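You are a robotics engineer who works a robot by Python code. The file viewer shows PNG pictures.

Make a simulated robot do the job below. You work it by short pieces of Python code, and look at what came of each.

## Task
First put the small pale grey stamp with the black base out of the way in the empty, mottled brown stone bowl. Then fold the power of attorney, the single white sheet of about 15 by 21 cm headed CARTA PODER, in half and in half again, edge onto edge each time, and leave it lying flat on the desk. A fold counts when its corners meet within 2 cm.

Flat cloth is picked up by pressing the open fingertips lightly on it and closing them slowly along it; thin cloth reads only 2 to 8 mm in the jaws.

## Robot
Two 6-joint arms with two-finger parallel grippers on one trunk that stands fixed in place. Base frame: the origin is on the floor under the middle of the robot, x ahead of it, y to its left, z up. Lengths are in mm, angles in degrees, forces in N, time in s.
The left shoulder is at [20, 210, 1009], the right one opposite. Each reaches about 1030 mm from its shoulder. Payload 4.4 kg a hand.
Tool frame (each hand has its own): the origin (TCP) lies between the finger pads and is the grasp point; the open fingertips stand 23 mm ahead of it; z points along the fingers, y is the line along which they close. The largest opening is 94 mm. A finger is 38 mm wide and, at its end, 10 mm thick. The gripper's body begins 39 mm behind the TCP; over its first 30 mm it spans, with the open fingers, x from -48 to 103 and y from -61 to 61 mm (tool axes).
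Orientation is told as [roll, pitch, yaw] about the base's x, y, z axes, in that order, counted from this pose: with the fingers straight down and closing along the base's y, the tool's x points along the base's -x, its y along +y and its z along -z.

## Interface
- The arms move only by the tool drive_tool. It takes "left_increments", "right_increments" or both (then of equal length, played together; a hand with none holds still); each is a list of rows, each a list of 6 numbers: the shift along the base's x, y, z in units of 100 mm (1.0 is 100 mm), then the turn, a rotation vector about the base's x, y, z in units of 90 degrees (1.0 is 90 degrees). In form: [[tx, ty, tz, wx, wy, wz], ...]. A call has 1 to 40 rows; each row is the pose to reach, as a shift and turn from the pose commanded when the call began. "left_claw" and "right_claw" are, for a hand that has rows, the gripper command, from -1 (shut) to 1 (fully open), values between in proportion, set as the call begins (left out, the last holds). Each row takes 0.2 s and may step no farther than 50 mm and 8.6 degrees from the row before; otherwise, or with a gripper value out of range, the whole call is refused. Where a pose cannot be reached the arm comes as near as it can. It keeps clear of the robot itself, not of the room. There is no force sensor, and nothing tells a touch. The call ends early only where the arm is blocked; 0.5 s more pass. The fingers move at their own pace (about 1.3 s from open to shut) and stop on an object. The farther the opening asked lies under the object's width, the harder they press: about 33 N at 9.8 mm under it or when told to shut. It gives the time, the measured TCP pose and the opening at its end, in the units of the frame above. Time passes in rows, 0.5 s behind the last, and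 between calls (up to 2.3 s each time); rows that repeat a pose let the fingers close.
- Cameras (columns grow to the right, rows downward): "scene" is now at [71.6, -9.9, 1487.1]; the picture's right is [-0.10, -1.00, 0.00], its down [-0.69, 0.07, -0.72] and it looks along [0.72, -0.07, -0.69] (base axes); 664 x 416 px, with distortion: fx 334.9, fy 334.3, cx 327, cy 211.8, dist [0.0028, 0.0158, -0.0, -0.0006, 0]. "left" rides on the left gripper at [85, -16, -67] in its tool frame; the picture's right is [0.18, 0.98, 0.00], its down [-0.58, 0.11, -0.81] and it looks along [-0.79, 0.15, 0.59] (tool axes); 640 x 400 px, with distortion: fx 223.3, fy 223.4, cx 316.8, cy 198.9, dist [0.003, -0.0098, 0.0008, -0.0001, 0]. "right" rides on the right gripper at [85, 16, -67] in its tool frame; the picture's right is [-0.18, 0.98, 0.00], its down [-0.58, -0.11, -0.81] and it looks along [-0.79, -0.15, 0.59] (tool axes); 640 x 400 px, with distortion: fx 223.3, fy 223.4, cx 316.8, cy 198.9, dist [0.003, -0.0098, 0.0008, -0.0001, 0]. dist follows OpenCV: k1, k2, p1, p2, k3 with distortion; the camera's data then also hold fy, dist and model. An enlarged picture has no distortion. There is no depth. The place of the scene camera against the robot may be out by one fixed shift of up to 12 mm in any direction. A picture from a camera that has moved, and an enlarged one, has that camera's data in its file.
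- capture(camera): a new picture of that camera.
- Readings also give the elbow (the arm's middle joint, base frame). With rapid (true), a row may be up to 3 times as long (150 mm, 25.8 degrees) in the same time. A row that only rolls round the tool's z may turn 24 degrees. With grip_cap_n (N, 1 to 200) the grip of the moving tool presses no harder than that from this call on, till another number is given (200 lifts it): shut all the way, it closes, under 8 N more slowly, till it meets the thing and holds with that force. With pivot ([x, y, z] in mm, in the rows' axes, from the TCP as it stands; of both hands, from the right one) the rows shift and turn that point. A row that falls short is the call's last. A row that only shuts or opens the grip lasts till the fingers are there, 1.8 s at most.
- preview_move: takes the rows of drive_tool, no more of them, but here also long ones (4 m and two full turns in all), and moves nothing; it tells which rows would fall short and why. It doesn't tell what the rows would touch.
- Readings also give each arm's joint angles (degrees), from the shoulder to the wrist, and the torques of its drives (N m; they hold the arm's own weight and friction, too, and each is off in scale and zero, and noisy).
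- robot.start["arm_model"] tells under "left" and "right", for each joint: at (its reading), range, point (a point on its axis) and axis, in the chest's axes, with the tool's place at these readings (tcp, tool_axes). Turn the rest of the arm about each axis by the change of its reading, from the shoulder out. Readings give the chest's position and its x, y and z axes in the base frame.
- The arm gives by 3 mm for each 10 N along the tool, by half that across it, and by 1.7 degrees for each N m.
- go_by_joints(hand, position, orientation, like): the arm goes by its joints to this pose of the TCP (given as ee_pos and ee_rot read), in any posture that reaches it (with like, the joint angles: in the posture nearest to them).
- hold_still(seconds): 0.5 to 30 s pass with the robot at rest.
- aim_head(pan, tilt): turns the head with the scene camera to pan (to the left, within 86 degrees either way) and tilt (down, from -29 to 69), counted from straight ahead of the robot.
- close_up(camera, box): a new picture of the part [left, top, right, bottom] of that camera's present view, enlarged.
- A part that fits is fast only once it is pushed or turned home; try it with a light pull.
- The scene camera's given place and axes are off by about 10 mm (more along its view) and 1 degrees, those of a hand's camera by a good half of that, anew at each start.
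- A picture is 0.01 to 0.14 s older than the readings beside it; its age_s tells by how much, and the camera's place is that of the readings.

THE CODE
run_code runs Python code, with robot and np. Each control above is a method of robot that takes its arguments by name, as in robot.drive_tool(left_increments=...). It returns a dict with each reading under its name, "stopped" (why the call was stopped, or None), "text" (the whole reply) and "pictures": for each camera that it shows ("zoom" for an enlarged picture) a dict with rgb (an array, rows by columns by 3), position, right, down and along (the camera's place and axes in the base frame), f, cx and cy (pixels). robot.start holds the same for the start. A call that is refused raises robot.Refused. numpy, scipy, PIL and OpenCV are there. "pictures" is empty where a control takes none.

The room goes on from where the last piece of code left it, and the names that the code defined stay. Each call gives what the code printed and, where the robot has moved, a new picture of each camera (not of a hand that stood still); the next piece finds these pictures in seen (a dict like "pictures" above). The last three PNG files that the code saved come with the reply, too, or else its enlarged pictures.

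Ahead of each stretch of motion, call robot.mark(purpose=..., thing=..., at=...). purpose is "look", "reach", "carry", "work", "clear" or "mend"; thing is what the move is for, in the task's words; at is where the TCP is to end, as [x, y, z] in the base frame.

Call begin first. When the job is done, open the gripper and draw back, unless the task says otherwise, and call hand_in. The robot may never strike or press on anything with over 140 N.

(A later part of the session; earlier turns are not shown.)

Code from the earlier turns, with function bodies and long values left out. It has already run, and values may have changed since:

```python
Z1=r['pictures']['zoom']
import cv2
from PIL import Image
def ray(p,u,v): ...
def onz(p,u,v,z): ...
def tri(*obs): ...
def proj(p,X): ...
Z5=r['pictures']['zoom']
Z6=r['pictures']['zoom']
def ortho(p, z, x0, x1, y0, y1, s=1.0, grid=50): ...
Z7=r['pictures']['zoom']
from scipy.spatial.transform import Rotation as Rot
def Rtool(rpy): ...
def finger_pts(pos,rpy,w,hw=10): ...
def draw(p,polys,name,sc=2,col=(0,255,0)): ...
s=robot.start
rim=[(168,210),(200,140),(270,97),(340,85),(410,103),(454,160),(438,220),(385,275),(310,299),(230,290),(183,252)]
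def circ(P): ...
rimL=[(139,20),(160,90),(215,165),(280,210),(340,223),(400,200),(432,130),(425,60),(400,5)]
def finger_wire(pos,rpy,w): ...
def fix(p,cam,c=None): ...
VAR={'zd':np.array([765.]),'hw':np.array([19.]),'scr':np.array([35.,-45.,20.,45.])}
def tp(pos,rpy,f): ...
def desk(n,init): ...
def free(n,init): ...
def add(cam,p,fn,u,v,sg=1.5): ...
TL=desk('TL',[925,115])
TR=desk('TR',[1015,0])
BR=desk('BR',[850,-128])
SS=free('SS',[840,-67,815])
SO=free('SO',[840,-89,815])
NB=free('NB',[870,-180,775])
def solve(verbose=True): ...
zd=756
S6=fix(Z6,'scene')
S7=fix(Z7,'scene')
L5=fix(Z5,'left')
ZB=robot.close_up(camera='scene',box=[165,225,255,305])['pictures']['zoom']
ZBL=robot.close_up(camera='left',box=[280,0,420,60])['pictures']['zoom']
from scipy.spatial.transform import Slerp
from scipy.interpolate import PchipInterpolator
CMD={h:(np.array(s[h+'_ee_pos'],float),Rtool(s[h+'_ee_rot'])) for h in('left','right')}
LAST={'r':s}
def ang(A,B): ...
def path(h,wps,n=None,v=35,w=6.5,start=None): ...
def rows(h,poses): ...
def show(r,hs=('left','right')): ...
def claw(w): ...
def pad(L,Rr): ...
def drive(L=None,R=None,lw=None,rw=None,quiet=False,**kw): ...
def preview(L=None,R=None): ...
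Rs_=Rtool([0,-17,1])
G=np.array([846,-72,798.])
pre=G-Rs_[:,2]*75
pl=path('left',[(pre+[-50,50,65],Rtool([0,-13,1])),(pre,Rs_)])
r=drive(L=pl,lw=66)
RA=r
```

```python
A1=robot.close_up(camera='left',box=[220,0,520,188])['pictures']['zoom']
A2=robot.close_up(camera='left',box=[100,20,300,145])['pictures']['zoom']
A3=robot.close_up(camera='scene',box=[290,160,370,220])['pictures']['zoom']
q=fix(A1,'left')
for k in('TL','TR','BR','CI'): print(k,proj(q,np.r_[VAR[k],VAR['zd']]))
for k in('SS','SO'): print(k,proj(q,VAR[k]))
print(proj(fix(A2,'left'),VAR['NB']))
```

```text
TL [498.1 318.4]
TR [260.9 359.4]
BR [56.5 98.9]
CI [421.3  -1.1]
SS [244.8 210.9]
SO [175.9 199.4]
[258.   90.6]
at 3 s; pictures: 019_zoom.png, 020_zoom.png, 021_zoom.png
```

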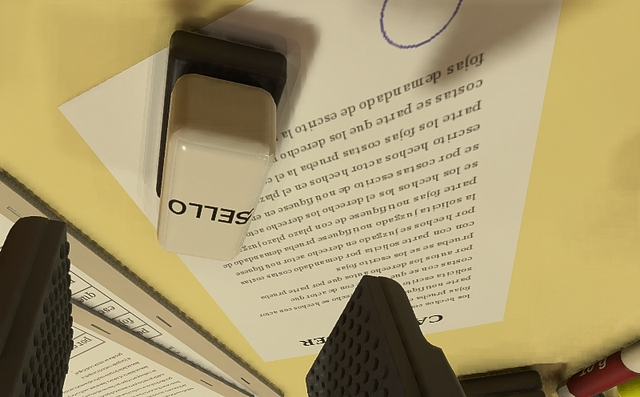

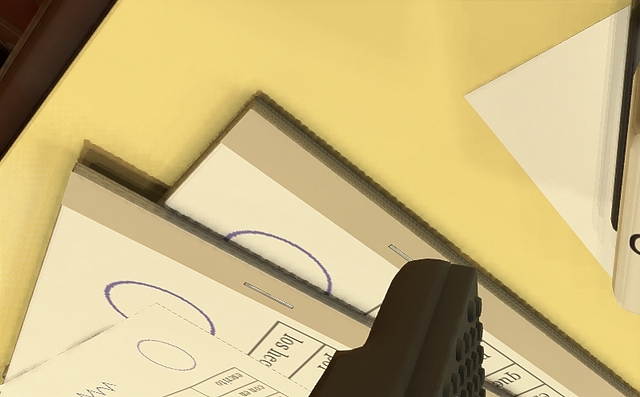

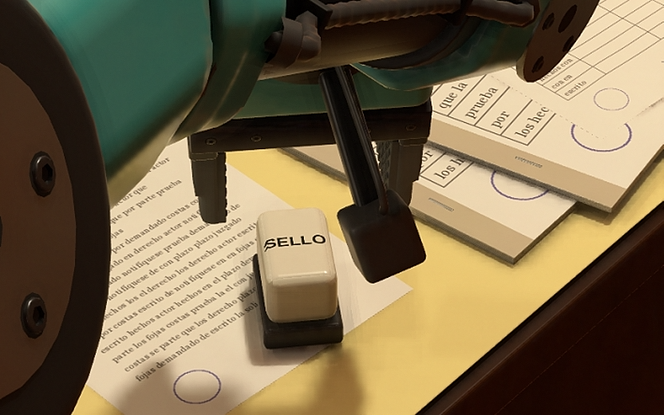

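```python
for f_,a in((TL,(503,321)),(TR,(264,361)),(BR,(58,106))): add('left',A1,f_,*a,2.5)
add('left',A1,SS,244,216,3);add('left',A1,SO,178,206,3);add('left',A2,NB,260,90,3)
P,Q=RA['left_ee_pos'],RA['left_ee_rot']
for (sx,y),(u,v) in [((1,33),(225,222)),((1,42),(204,223))]:
    add('scene',A3,tp(P,Q,lambda V,sx=sx,y=y:[sx*V['hw'][0],y,23]),u,v,3)
solve()
c=[VAR[k] for k in('TL','TR','BR','BL')];print([round(np.linalg.norm(c[i]-c[(i+1)%4]),1) for i in range(4)])
q=fix(A1,'left');print(onz(q,171,30,VAR['zd'][0]),onz(q,287,55,VAR['zd'][0]))
print([onz(q,*a,VAR['SS'][2]) for a in[(170,138),(272,155),(236,261),(160,249)]])
```

```text
{'scene': array([ 2.1, 11.3, 13.8, -0.1, -0.5,  0.3]), 'left': array([-2.2,  5.5,  9.8,  0.1,  1. , -0.3]), 'right': array([ 4.8,  0.1, -0. , -0. , -0.6, -0.9])}
{'zd': (array([759.]), array([1.2])), 'hw': (array([17.2]), array([0.4])), 'scr': (array([ 25.9, -47.9,  21. ,  38.3]), array([1. , 0.7, 0.4, 0.7])), 'TL': (array([929.6, 119. ]), array([1.6, 1.1])), 'TR': (array([1020.5,    2.8]), array([2.2, 1.2])), 'BR': (array([ 856.6, -125.3]), array([1.3, 0.6])), 'BL': (array([765.2,  -9. ]), array([1.1, 0.7])), 'CI': (array([802.1, -22.8]), array([1.2, 0.7])), 'SS': (array([848.9, -59.5, 799. ]), array([1.6, 0.8, 1.6])), 'SO': (array([850.5, -81.6, 798.2]), array([1.4, 0.6, 1.4])), 'NB': (array([ 869.2, -173.7,  758.3]), array([1.8, 1. , 1.9]))}
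res [0.6 0.5 0.3 0.3 0.5 0.2 0.4 0.2 0.8 0.2 0.3 0.6 1.  0.3 0.6 1.  0.9 0.4
 0.8 0.1 0.5 0.6 0.4 0.1 0.4 0.2 0.6 0.2 0.4 0.5 0.6 0.4 0.3 0.7 0.7 2.6
 0.3 0.9 0.6 0.3 0.2 0.4 1.4 0.4 0.1 0.7 0.5 1.  0.5 0.9 0.5 0.9 0.8]
[np.float64(147.5), np.float64(208.0), np.float64(147.9), np.float64(208.3)]
[825.3 -90.1 759. ] [823.8 -54.4 759. ]
[array([827.6, -87. , 799. ]), array([825.9, -58.5, 799. ]), array([871.7, -56.4, 799. ]), array([872.6, -84.8, 799. ])]
at 3 s; pictures: none, as the robot has not moved
```

```python
G=np.array([847,-71,799.]);Rs_=Rtool([0,-17,1.5])
r=drive(L=path('left',[(G,Rs_)],v=22))
r=drive(L=[CMD['left']],lw=0,grip_cap_n=20)
```

```text
t 5.0 stopped None
left [846.2, -70.2, 799.6] [0.0, -16.9, 1.0] w 66.1 err [-0.8  0.8  0.6] 0.5 q [-22.1, 82.0, 0.0, 45.0, -33.6, 49.2, 41.5] tq [-15.98, -44.39, -1.46, -12.7, -1.09, -0.42, 0.1]
t 6.7 stopped None
left [846.2, -70.2, 799.8] [0.0, -17.0, 1.0] w 31.8 err [-0.8  0.8  0.8] 0.5 q [-22.1, 81.9, 0.0, 45.0, -33.6, 49.2, 41.6] tq [-16.58, -44.29, -0.29, -12.95, -1.02, -0.48, 0.08]
at 7 s; pictures: scene, left
```

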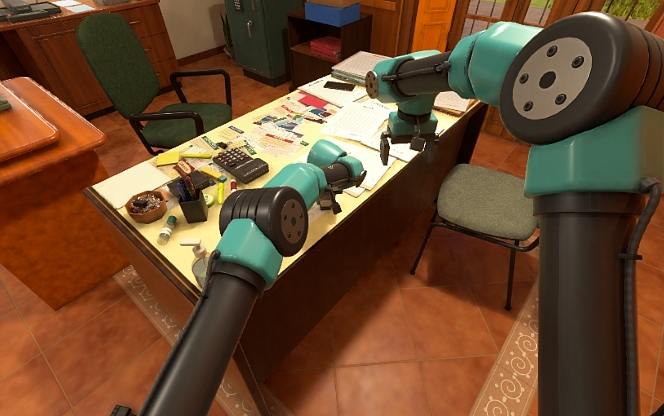

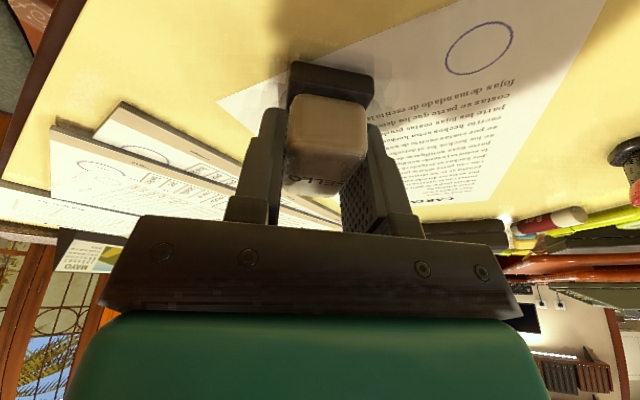

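```python
B1=robot.close_up(camera='left',box=[200,0,640,275])['pictures']['zoom']
B2=robot.close_up(camera='left',box=[0,0,200,160])['pictures']['zoom']
Rb=Rtool([0,-17,18])
off=Rb@Rs_.T@(np.array([850,-71,0])-np.array([846.2,-70.2,0]))
PB=np.array([660,135.5,0])-off+[0,0,814]
robot.mark(purpose='carry',thing='the stamp into the stone bowl',at=[float(x) for x in PB])
pl=path('left',[(G+[-3,3,30],Rs_),(G+[-45,50,85],Rtool([0,-17,5])),(PB+[25,-28,72],Rtool([0,-17,16])),(PB+[0,0,45],Rb)],v=32)
r=drive(L=pl)
```

```text
t 9.8 stopped None
left [655.1, 135.0, 859.2] [-0.3, -17.0, 17.7] w 0.3 err [-1.  -0.2  0.2] 0.5 q [-10.4, 45.6, 0.0, 114.2, -76.0, 27.7, 96.3] tq [-14.2, -31.5, -0.43, -9.9, -0.46, -0.18, 0.05]
at 10 s; pictures: scene, left, 025_zoom.png, 026_zoom.png
```

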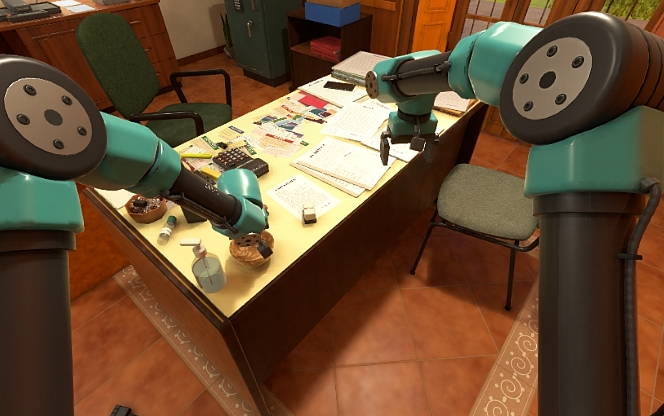

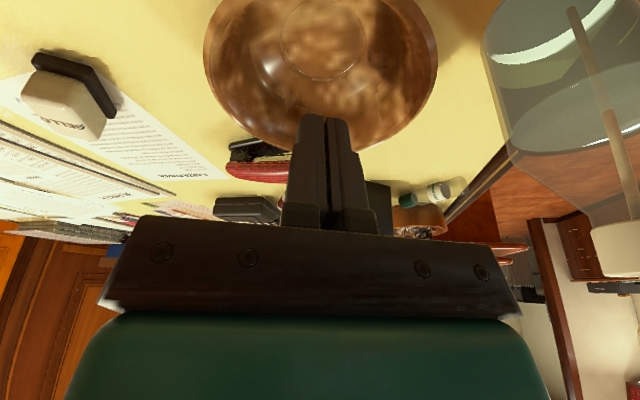

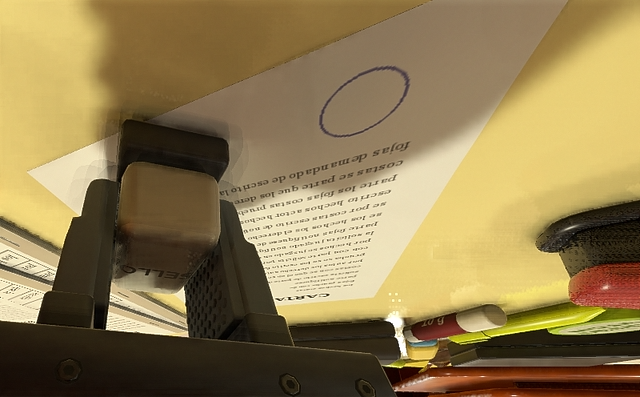

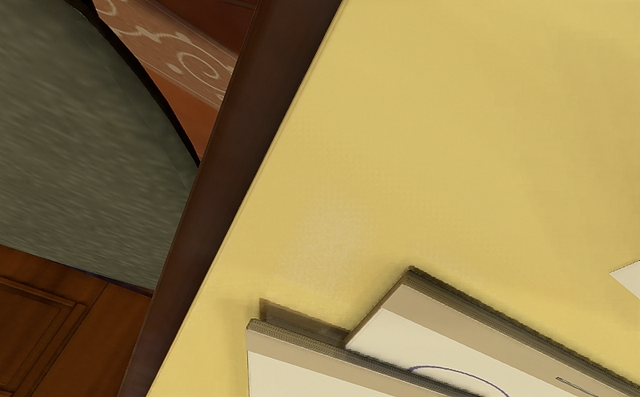

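```python
RB=r
C1=robot.close_up(camera='scene',box=[285,192,335,232])['pictures']['zoom']
C2=robot.close_up(camera='left',box=[0,30,240,190])['pictures']['zoom']
C3=robot.close_up(camera='right',box=[400,15,570,180])['pictures']['zoom']
```

```text
at 10 s; pictures: 029_zoom.png, 030_zoom.png, 031_zoom.png
```

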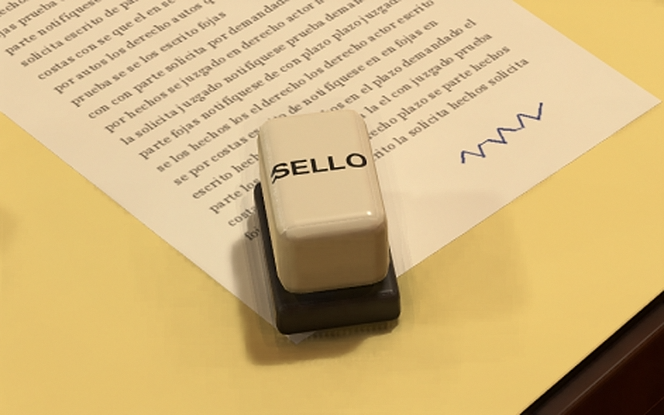

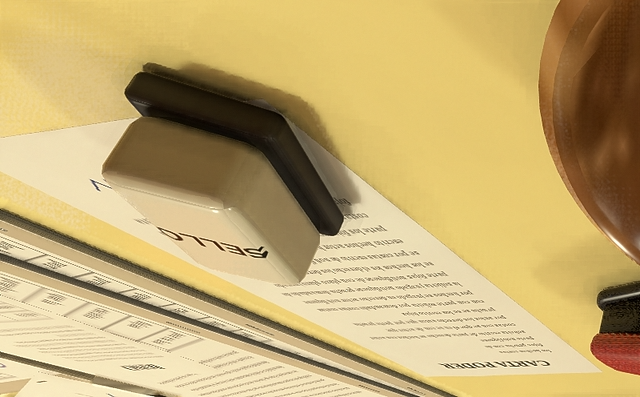

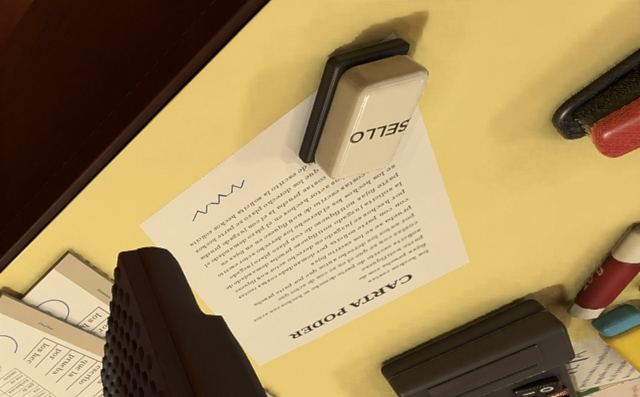

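```python
c1,c2,c3=fix(C1,'scene'),fix(C2,'left'),fix(C3,'right')
print('S',tri((c1,284,171),(c3,407,126),(c2,253,253)))
print('O',tri((c1,357,160),(c3,359,138),(c2,170,234)))
print('base near right bottom',tri((c1,399,319),(c3,329,57),(c2,138,72)))
print('base near left bottom',tri((c1,279,333),(c3,403,38),(c2,285,114)))
print('base near left top',tri((c1,277,306),(c3,411,45),(c2,277,133)))
print('base near right top',tri((c1,398,291),(c3,340,66),(c2,127,91)))
print('top',[onz(c1,*a,799) for a in[(259,119),(359,108),(385,222),(274,234)]])
for Z,n in((C1,'a.png'),(C2,'b.png'),(B1,'c.png')):
    Image.fromarray(cv2.resize((255*(Z['rgb']/255.)**0.6).astype('u1'),None,fx=2,fy=2,interpolation=cv2.INTER_CUBIC)).save(n)
```

```text
S (array([795.6,  -7.5, 798.3]), [1.7262014728894277, 0.5934066550479989, 1.3626406919790504])
O (array([798.3, -28.8, 797.9]), [1.3326902585228917, 0.5366541712364123, 1.2497622908593822])
base near right bottom (array([771.5, -38.1, 759.5]), [0.834431591080225, 1.0585444044131886, 1.6044921274706332])
base near left bottom (array([769.1,  -3.4, 758.8]), [1.1260183272869435, 0.7511903398590787, 0.9645623841100402])
base near left top (array([770.1,  -3.3, 767.2]), [1.9428161694755957, 1.097615202431599, 1.2425846679025707])
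base near right top (array([772.3, -37.4, 768.8]), [1.7614026241358398, 0.981789889290625, 1.1276916560565198])
top [array([816.9,  -3.1, 799. ]), array([818.6, -32. , 799. ]), array([770.5, -36.2, 799. ]), array([768.9,  -5.2, 799. ])]
at 10 s; pictures: a.png, b.png, c.png
```

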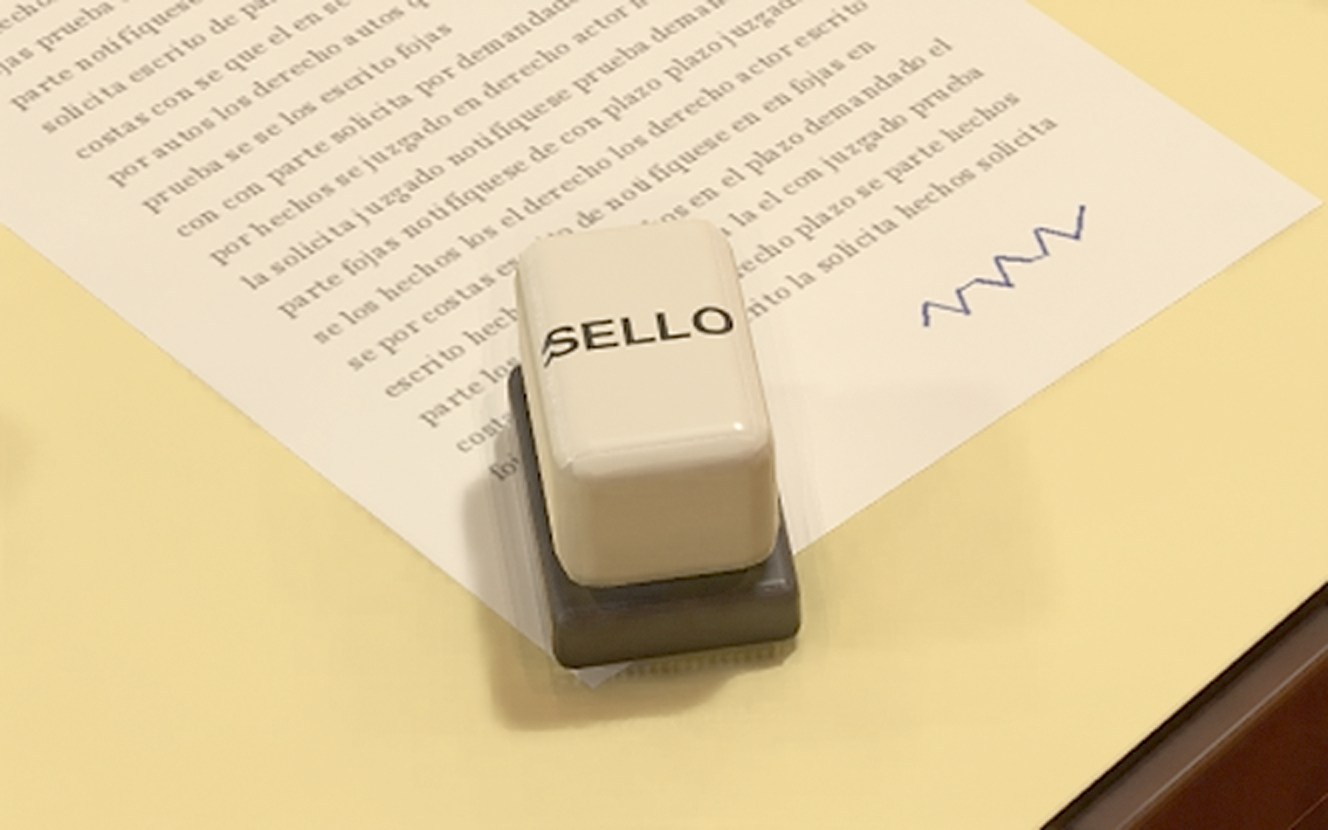

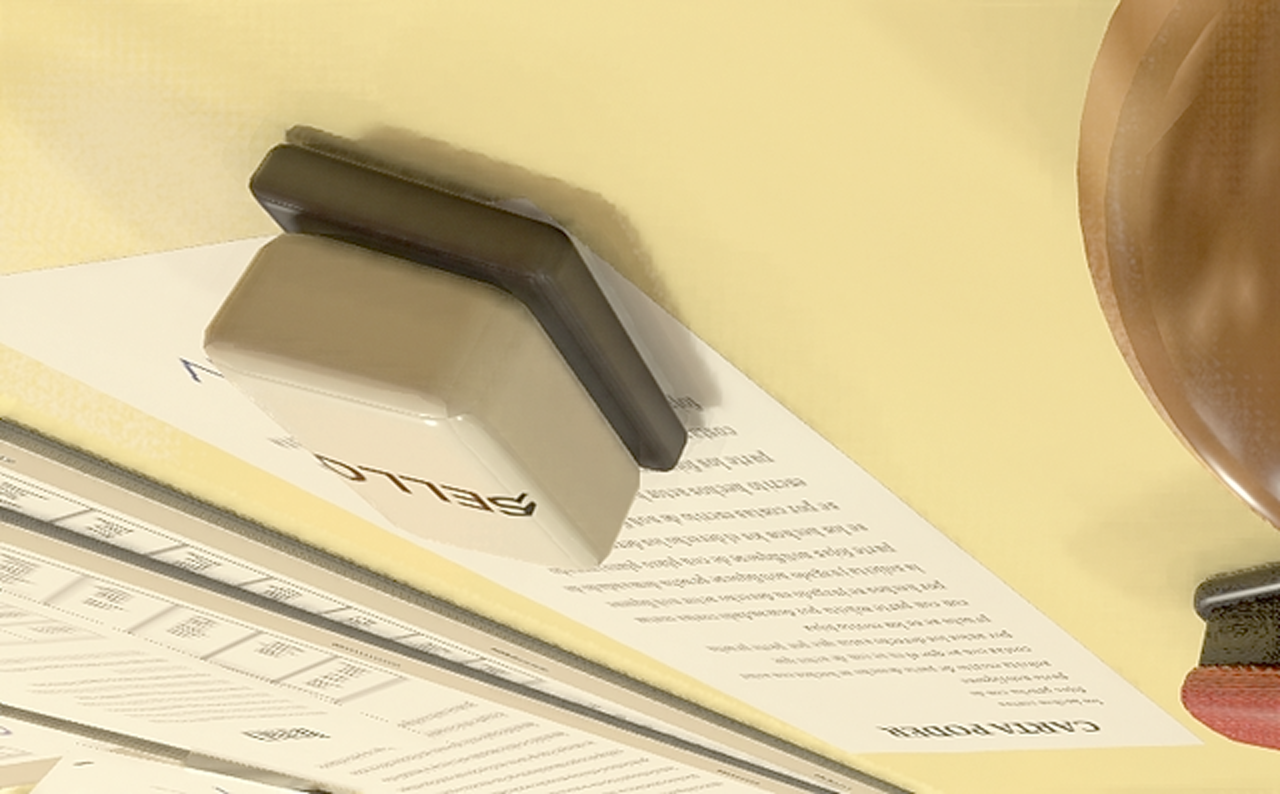

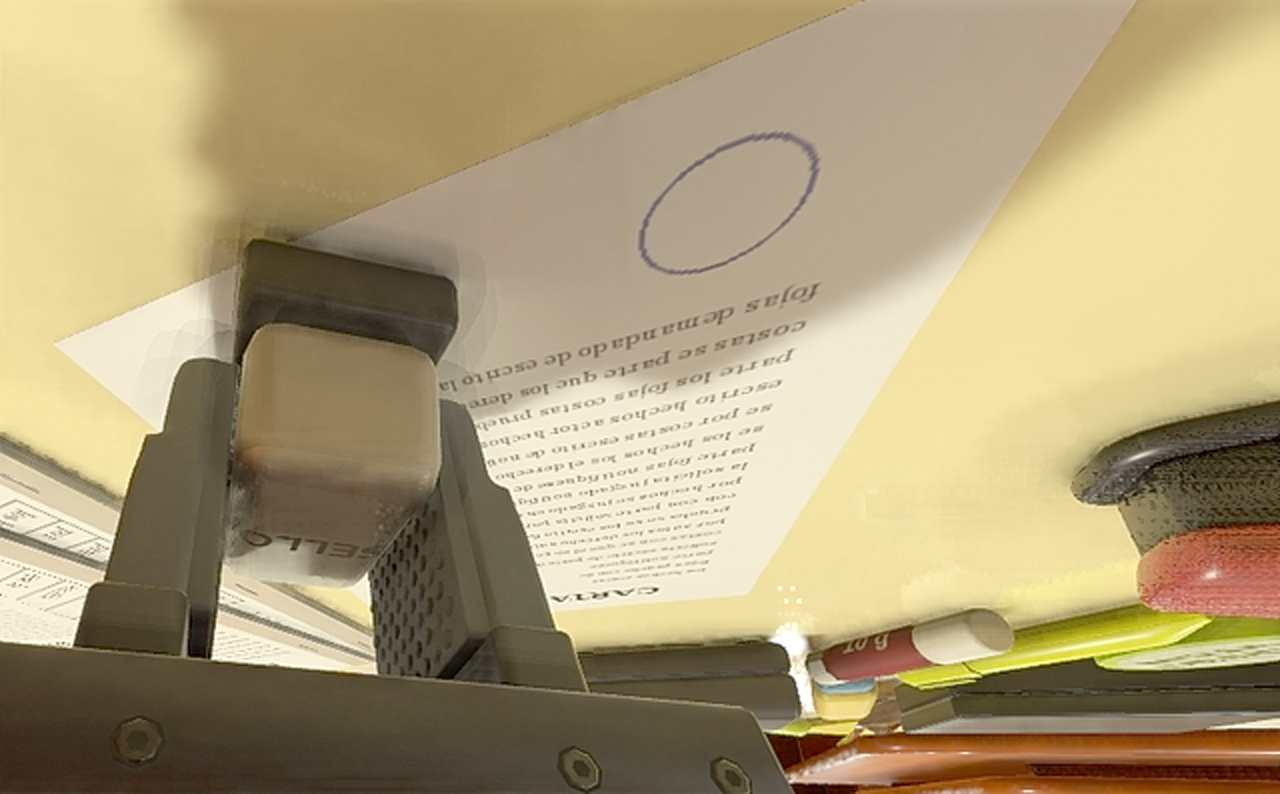

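```python
D1=robot.close_up(camera='left',box=[190,0,450,163])['pictures']['zoom']
G=np.array([796.5,-18.6,784.5]);Rg=Rtool([0,0,4.3])
robot.mark(purpose='mend',thing='the stamp that slipped from the fingers',at=[float(x) for x in G])
pl=path('left',[(G+[-22,24,72],Rtool([0,-3,6])),(G+[0,0,38],Rg),(G,Rg)],v=28)
r=drive(L=pl,lw=56)
E1=robot.close_up(camera='left',box=[220,60,440,198])['pictures']['zoom']
```

```text
t 12.7 stopped None
left [795.8, -16.9, 785.7] [0.0, -0.2, 4.1] w 56.3 err [-0.7  1.7  1.2] 0.3 q [-19.0, 78.0, 0.0, 50.7, -22.1, 59.9, 35.8] tq [-16.71, -44.19, -1.59, -11.85, -1.06, -0.23, 0.26]
at 13 s; pictures: scene, left, 032_zoom.png, 034_zoom.png
```

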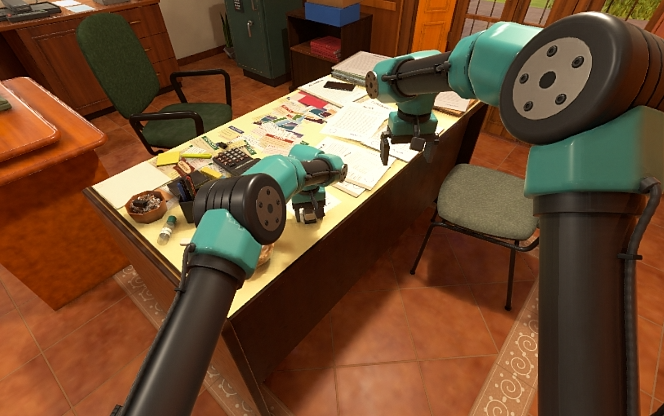

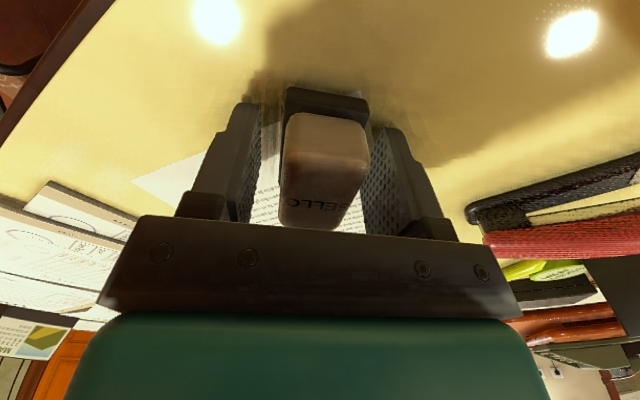

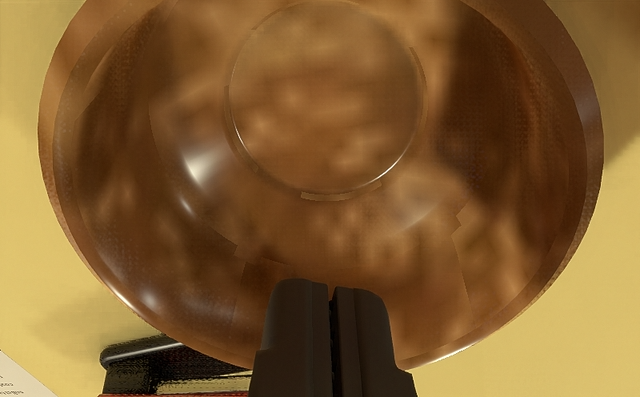

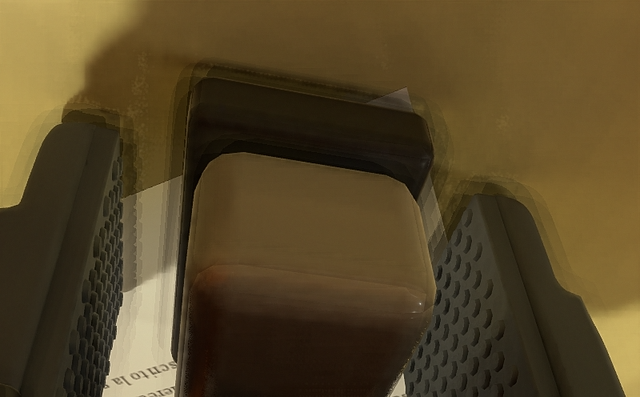

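```python
r=drive(L=[CMD['left']],lw=0,grip_cap_n=12)
d1=fix(D1,'left');S7=fix(Z7,'scene');L5=fix(Z5,'left')
fl=[(231,100),(245,45),(290,5),(360,3),(405,45),(418,100),(400,155),(360,186),(320,192),(270,175),(243,142)]
fl5=[(269,30),(285,75),(315,106),(342,115),(365,100),(371,70),(360,35),(335,5)]
fl7=[(273,262),(285,230),(315,211),(350,210),(378,222),(389,245)]
for z in(760,764,768,772): print(z,circ([onz(d1,*a,z) for a in fl])[:2],circ([onz(L5,*a,z) for a in fl5])[:2],circ([onz(S7,*a,z) for a in fl7])[:2])
rm=[(65,5),(45,70),(39,130),(55,215),(100,285),(165,337),(240,366),(450,355),(530,300),(585,225),(604,140),(595,70),(570,10)]
for z in(806,810,814): print(z,circ([onz(d1,*a,z) for a in rm])[:2],circ([onz(L5,*a,z) for a in rimL])[:2],circ([onz(S7,*a,z) for a in rim])[:2])
```

```text
t 15.0 stopped None
left [795.8, -16.8, 786.0] [0.0, -0.2, 4.1] w 35.4 err [-0.7  1.8  1.5] 0.3 q [-19.0, 78.0, 0.0, 50.8, -22.1, 59.8, 35.8] tq [-17.26, -43.33, -0.82, -12.12, -0.82, -0.06, -0.02]
760 (array([665.4, 138.2]), np.float64(24.904633101805437)) (array([662. , 134.6]), np.float64(23.175072990970996)) (array([667.5, 136.1]), np.float64(24.455306381327652))
764 (array([662.8, 137. ]), np.float64(24.193623444448523)) (array([660.7, 135.7]), np.float64(22.87228170149628)) (array([664.2, 135.2]), np.float64(24.317413644146136))
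768 (array([660.3, 135.7]), np.float64(23.482613787105922)) (array([659.4, 136.8]), np.float64(22.569490412016737)) (array([660.8, 134.4]), np.float64(24.17952090698674))
772 (array([657.7, 134.4]), np.float64(22.771604129731923)) (array([658. , 137.9]), np.float64(22.26669912255578)) (array([657.5, 133.6]), np.float64(24.041628169811407))
806 (array([663.9, 137.3]), np.float64(59.38483934553441)) (array([661.2, 134.4]), np.float64(58.38380628868567)) (array([664. , 135.9]), np.float64(57.74876043220246))
810 (array([660.1, 135.5]), np.float64(56.86073971386944)) (array([659.6, 135.7]), np.float64(57.486120203152325)) (array([660.4, 135. ]), np.float64(57.400562144090465))
814 (array([656.4, 133.6]), np.float64(54.33664008220003)) (array([658.1, 137. ]), np.float64(56.588434117611584)) (array([656.9, 134.1]), np.float64(57.05236385597886))
at 15 s; pictures: scene, left
```

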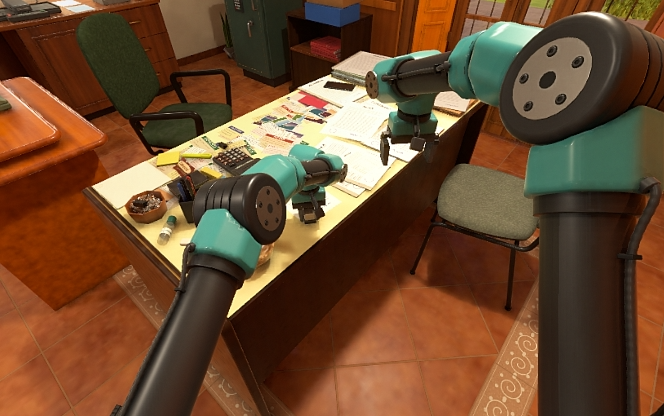

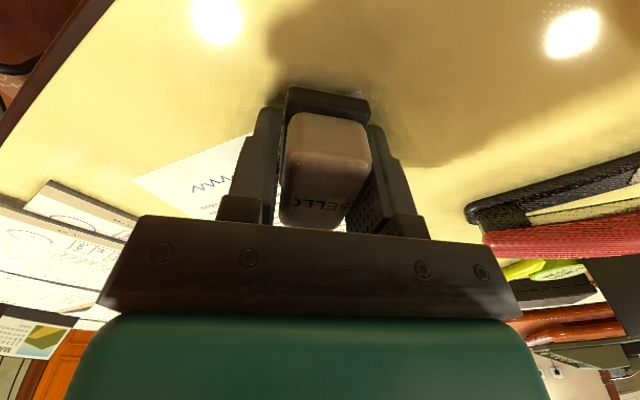

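```python
Rb=Rtool([0,0,18]);PB=np.array([659.5,135,799.])
robot.mark(purpose='carry',thing='the stamp into the stone bowl',at=[float(x) for x in PB])
pl=path('left',[(G+[-2,2,25],Rg),(G+[-40,45,72],Rtool([0,0,8])),(PB+[14,-16,56],Rtool([0,0,16])),(PB+[0,0,28],Rb),(PB,Rb)],v=28)
r=drive(L=pl)
E2=robot.close_up(camera='left',box=[200,30,460,193])['pictures']['zoom']
```

```text
t 18.2 stopped None
left [659.3, 136.2, 801.3] [0.1, 0.0, 17.9] w 35.4 err [-0.2  1.2  2.3] 0.1 q [-10.4, 53.9, 0.0, 99.9, -35.6, 35.4, 59.2] tq [-15.7, -31.63, -1.6, -9.28, -0.07, -0.44, 0.07]
at 18 s; pictures: scene, left, 039_zoom.png
```

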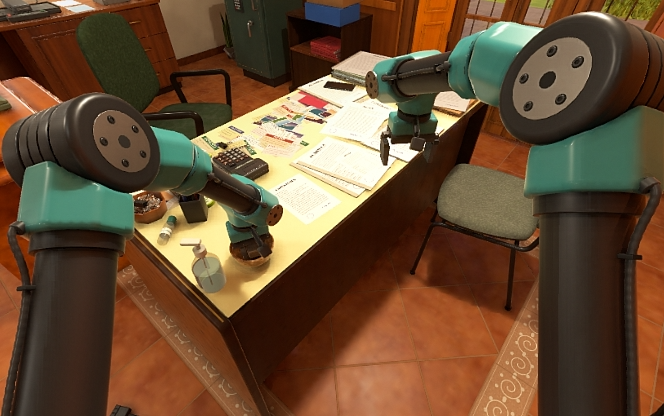

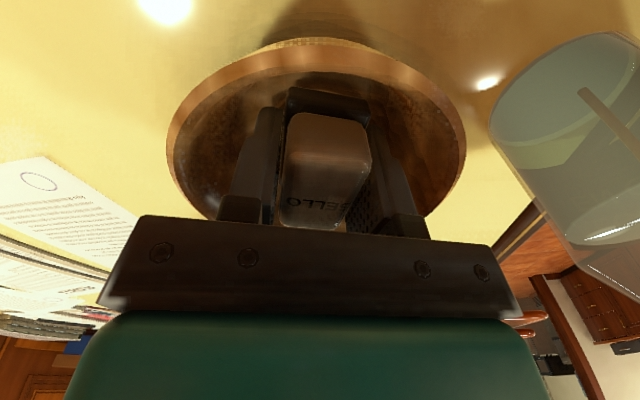

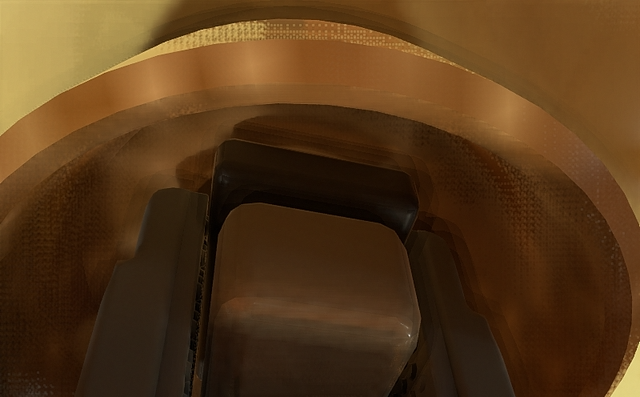

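```python
F1=robot.close_up(camera='scene',box=[255,165,355,235])['pictures']['zoom']
F2=robot.close_up(camera='scene',box=[290,200,370,260])['pictures']['zoom']
F3=robot.close_up(camera='right',box=[380,10,480,110])['pictures']['zoom']
def br(Z,n,g=0.55,sc=2): Image.fromarray(cv2.resize((255*(Z['rgb']/255.)**g).astype('u1'),None,fx=sc,fy=sc,interpolation=cv2.INTER_CUBIC)).save(n)
br(F2,'a.png',0.45,1.5);br(F3,'b.png',0.45,1.5);br(B2,'c.png',0.45,1.5)
```

```text
at 18 s; pictures: a.png, b.png, c.png
```

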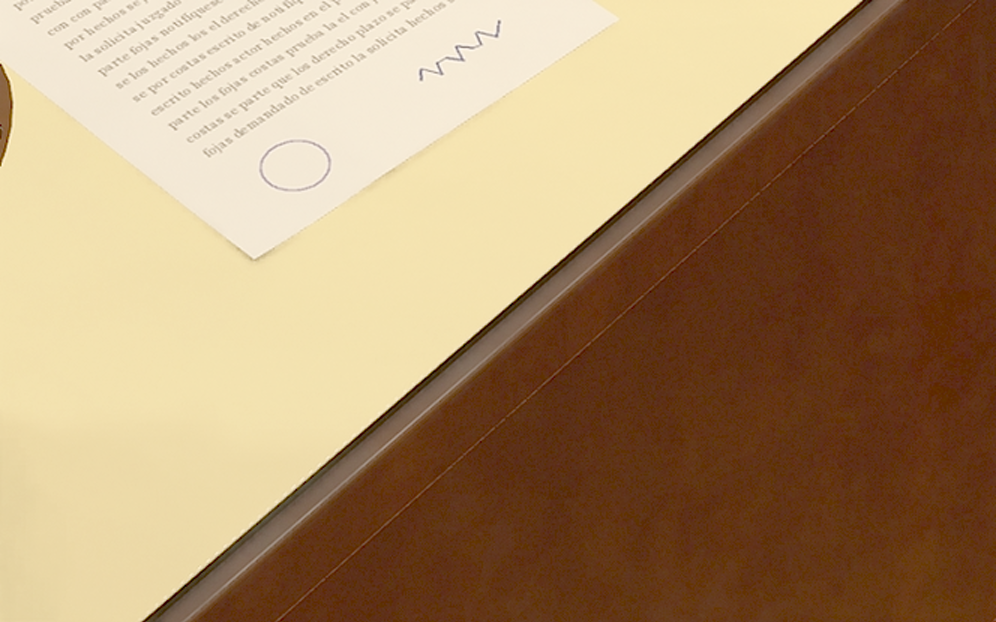

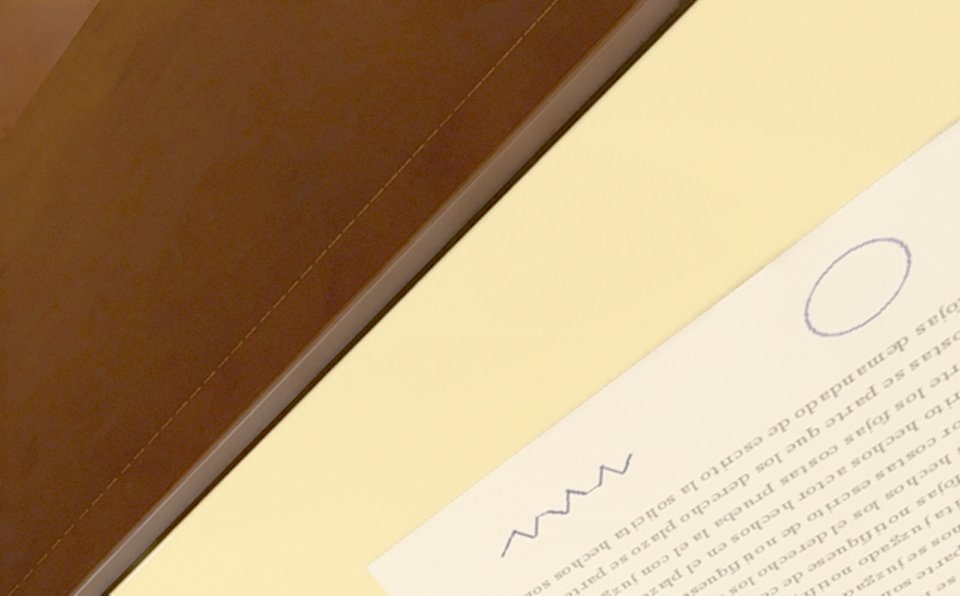

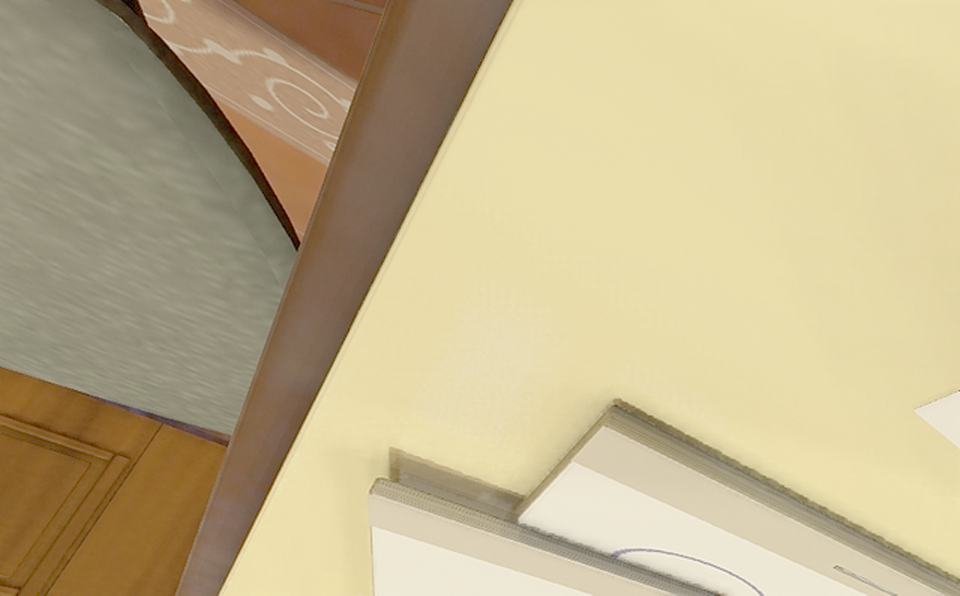

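```python
zd=759.
f2,f3,b2=fix(F2,'scene'),fix(F3,'right'),fix(B2,'left')
def U(a,sc=1.5): return ((a[0]+.5)/sc-.5,(a[1]+.5)/sc-.5)
Y=[onz(f2,*U(a),zd) for a in[(141,620),(863,1)]]+[onz(f3,*U(a),zd) for a in[(697,1),(110,594)]]+[onz(b2,*U(a),zd) for a in[(513,1),(220,594)]]
Y=np.array(Y)[:,:2];m=Y.mean(0);tv=np.linalg.svd(Y-m)[2][0];tv*=np.sign(tv[0]);dv=np.array([-tv[1],tv[0]])
print(Y,(Y-m)@dv,np.degrees(np.arctan2(tv[1],tv[0])))
O=m+tv*((np.array([580,80])-m)@tv)
T3=np.r_[tv,0];D3=np.r_[dv,0];Z3_=np.array([0,0,1.])
def W(t,d,h=0): return np.r_[O,zd]+T3*t+D3*d+Z3_*h
def TD(X): X=np.array(X,float);X=X if len(X)==3 else np.r_[X,zd];X=X-np.r_[O,zd];return np.array([X@T3,X@D3,X[2]])
print(O)
for z in(759,754,750):
    print(z,'wood hi',[TD(onz(f2,*U(a),z)) for a in[(186,620),(890,1)]],[TD(onz(f3,*U(a),z)) for a in[(648,1),(72,594)]],'sil',[TD(onz(b2,*U(a),z)) for a in[(385,1),(178,594)]])
print('low line',[TD(onz(f2,*U(a),725)) for a in[(278,620),(972,1)]],[TD(onz(f3,*U(a),725)) for a in[(556,1),(12,594)]])
print('cam',TD(b2['position']))
for k in('TL','TR','BR','BL','NB'): print(k,TD(VAR[k]))
print('bowl',TD([660,135.5]),'bottle',TD([592,240]))
S1=fix(Z1,'scene')
print('stapler',[TD(onz(S1,*a,zd+3)) for a in[(263,201),(258,214),(156,275)]],[TD(onz(S1,*a,zd+40)) for a in[(258,180),(240,171),(152,232)]])
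print('notebook',[TD(onz(S1,*a,zd)) for a in[(330,47),(543,151)]])
print('shoulders',TD([20,210,1009]),TD([20,-210,1009]))
```

```text
[[ 639.    26.8]
 [ 856.6 -200.5]
 [ 738.7  -78.1]
 [ 852.1 -195.8]
 [ 810.7 -150.3]
 [ 977.6 -322.1]] [ 0.8 -1.1 -0.6 -1.1  0.9  1.2] -45.90153472708515
[583.3  83.2]
759 wood hi [array([86.8, -8.1,  0. ]), array([399.2,  -7.5,   0. ])] [array([229.8,  -8.7,   0. ]), array([393.8,  -9.9,   0. ])] sil [array([336.6,  -5.4,   0. ]), array([577.2,  -4.8,   0. ])]
754 wood hi [array([89.4, -5.1, -5. ]), array([404.1,  -4.5,  -5. ])] [array([229.3,  -6. ,  -5. ]), array([395.8,  -7.3,  -5. ])] sil [array([342.3,  -6.1,  -5. ]), array([597.7,  -5.4,  -5. ])]
750 wood hi [array([91.5, -2.7, -9. ]), array([407.9,  -2.1,  -9. ])] [array([229.,  -4.,  -9.]), array([397.3,  -5.2,  -9. ])] sil [array([346.8,  -6.6,  -9. ]), array([614.1,  -5.9,  -9. ])]
low line [array([120.7,  -6.9, -34. ]), array([448.9,  -7.4, -34. ])] [array([238.6,  -7.5, -34. ]), array([418.3,  -7.5, -34. ])]
cam [245.   5.  81.]
TL [215.3 273.6   0. ]
TR [361.9 258.1   0. ]
BR [340.   51.2   0. ]
BL [192.8  66.5   0. ]
NB [383.5  26.6  -0.7]
bowl [15.8 91.5  0. ] bottle [-106.6  115.4    0. ]
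stapler [array([153.6, 188.6,   3. ]), array([138.5, 178.9,   3. ]), array([ 27.1, 190.9,   3. ])] [array([146.7, 180.7,  40. ]), array([144.3, 202.9,  40. ]), array([ 40.7, 202. ,  40. ])]
notebook [array([375.2, 320.8,   0. ]), array([386.4,  28.3,   0. ])]
shoulders [-483.1 -316.3  250. ] [-181.4 -608.5  250. ]
at 18 s; pictures: none, as the robot has not moved
```

```python
EA=np.degrees(np.arctan2(dv[1],dv[0]))  # yaw of +d
f1=fix(F1,'scene')
print([TD(onz(f2,*U(a),zd)) for a in[(254,259),(618,18)]])
robot.mark(purpose='clear',thing='the stamp in the bowl',at=[659.5,135,855])
r=drive(L=[CMD['left']],lw=42)
def pframe(phi): a=np.radians(phi);return np.array([np.sin(a),np.cos(a)]),np.array([np.cos(a),-np.sin(a)])
ea,eb=pframe(6.1);c0=np.array([192.8,66.5])+26*ea+45*eb
R1=Rtool([0,0,EA-6.1]);P1=W(*c0,23+6)
r=drive(L=path('left',[(PB+[0,0,52],Rb)],v=26),quiet=True)
robot.mark(purpose='reach',thing='the power of attorney',at=[float(x) for x in P1])
r=drive(L=path('left',[(P1+[-45,45,62],Rtool([0,0,32])),(P1+[-6,6,25],R1),(P1,R1)],v=32))
G1=robot.close_up(camera='scene',box=[215,215,295,280])['pictures']['zoom']
```

```text
[array([192.9,  67.1,   0. ]), array([339.6,  51.8,   0. ])]
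t 18.8 stopped None
left [659.1, 135.7, 799.2] [0.1, 0.1, 17.8] w 41.7 err [-0.4  0.7  0.2] 0.2 q [-10.3, 54.0, 0.0, 99.8, -35.6, 35.3, 59.1] tq [-15.09, -34.79, -0.88, -9.5, -0.7, -0.22, 0.24]
t 22.6 stopped None
left [813.5, -28.0, 789.4] [-0.3, -0.2, 38.0] w 41.7 err [0.1 0.5 1.4] 0.4 q [-19.3, 82.3, 0.0, 40.3, -20.9, 65.5, 67.3] tq [-16.09, -44.09, -0.82, -13.3, -1.03, -0.23, 0.08]
at 23 s; pictures: scene, left, 047_zoom.png
```

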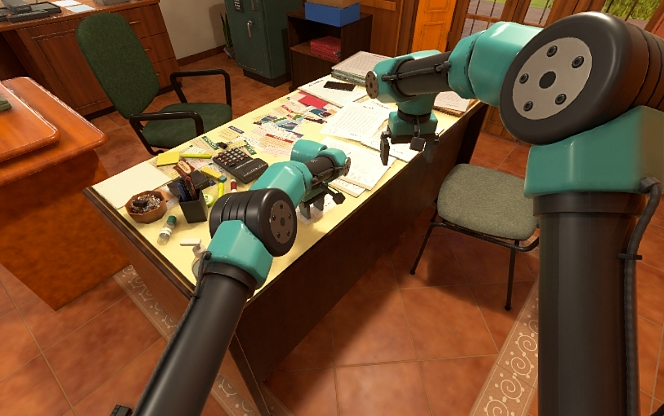

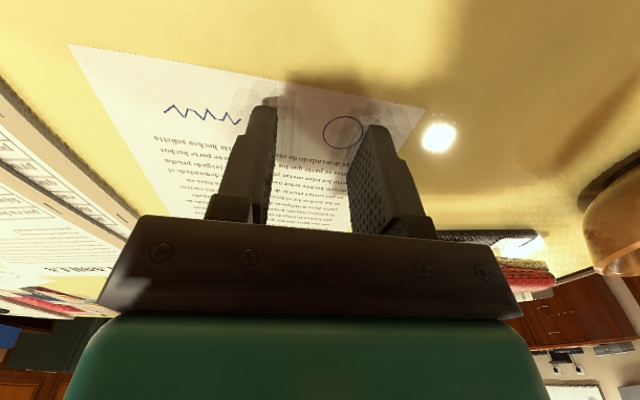

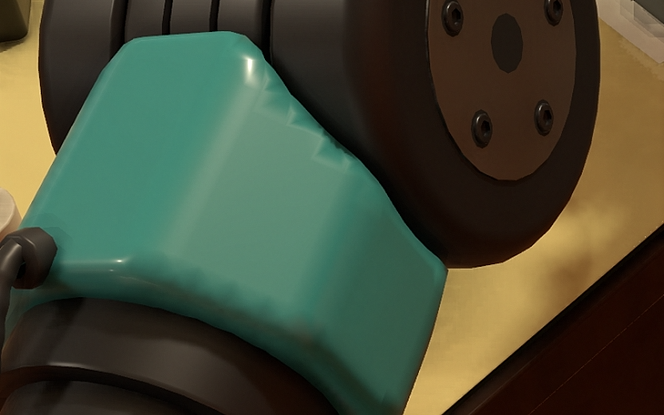

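```python
robot.mark(purpose='work',thing='slide the power of attorney to the desk edge',at=[float(x) for x in W(160,70,21)])
r=drive(L=path('left',[(W(*c0,20),R1)],n=3))
H1=robot.close_up(camera='left',box=[220,60,440,198])['pictures']['zoom']
```

```text
t 23.4 stopped None
left [814.6, -26.8, 783.8] [-0.2, -0.2, 38.0] w 41.5 err [1.2 1.7 4.8] 0.3 q [-19.2, 82.8, 0.0, 39.8, -21.0, 65.6, 67.3] tq [-14.35, -36.47, -1.65, -9.6, -0.51, -0.69, 0.02]
at 23 s; pictures: scene, left, 050_zoom.png
```

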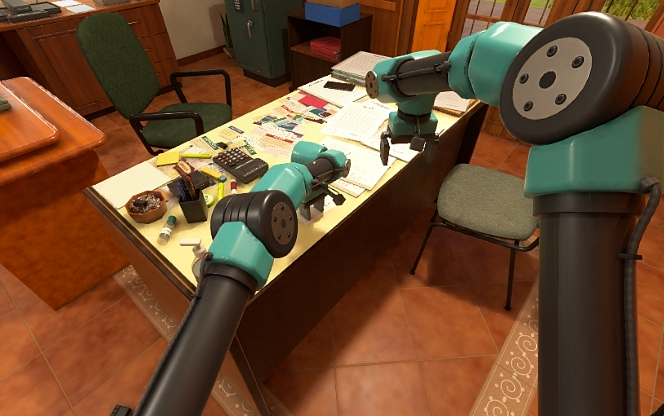

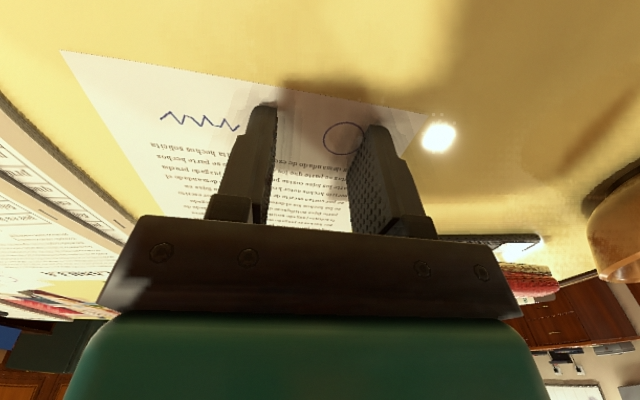

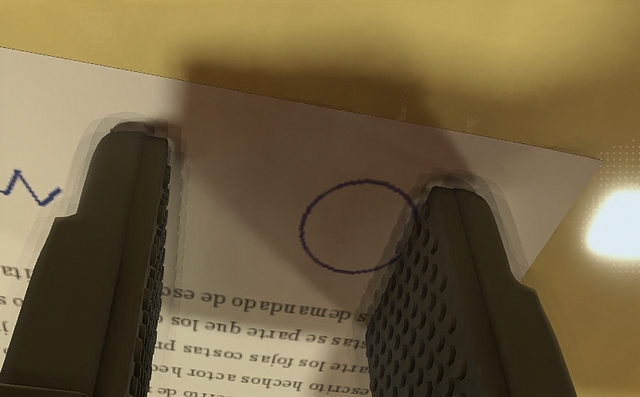

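```python
def Ryaw(phi): return Rtool([0,0,EA-phi])
hh=21.3
r=drive(L=path('left',[(W(200,84,hh),Ryaw(20)),(W(180,80,hh),Ryaw(30))],v=16,w=5))
```

```text
t 25.2 stopped None
left [766.3, 9.2, 784.3] [-0.1, -0.3, 13.7] w 41.4 err [ 0.3 -0.4  4. ] 0.5 q [-17.8, 71.7, 0.0, 65.0, -24.6, 52.0, 48.3] tq [-13.9, -36.99, -1.56, -8.79, -0.57, 0.04, -0.13]
at 25 s; pictures: scene, left
```

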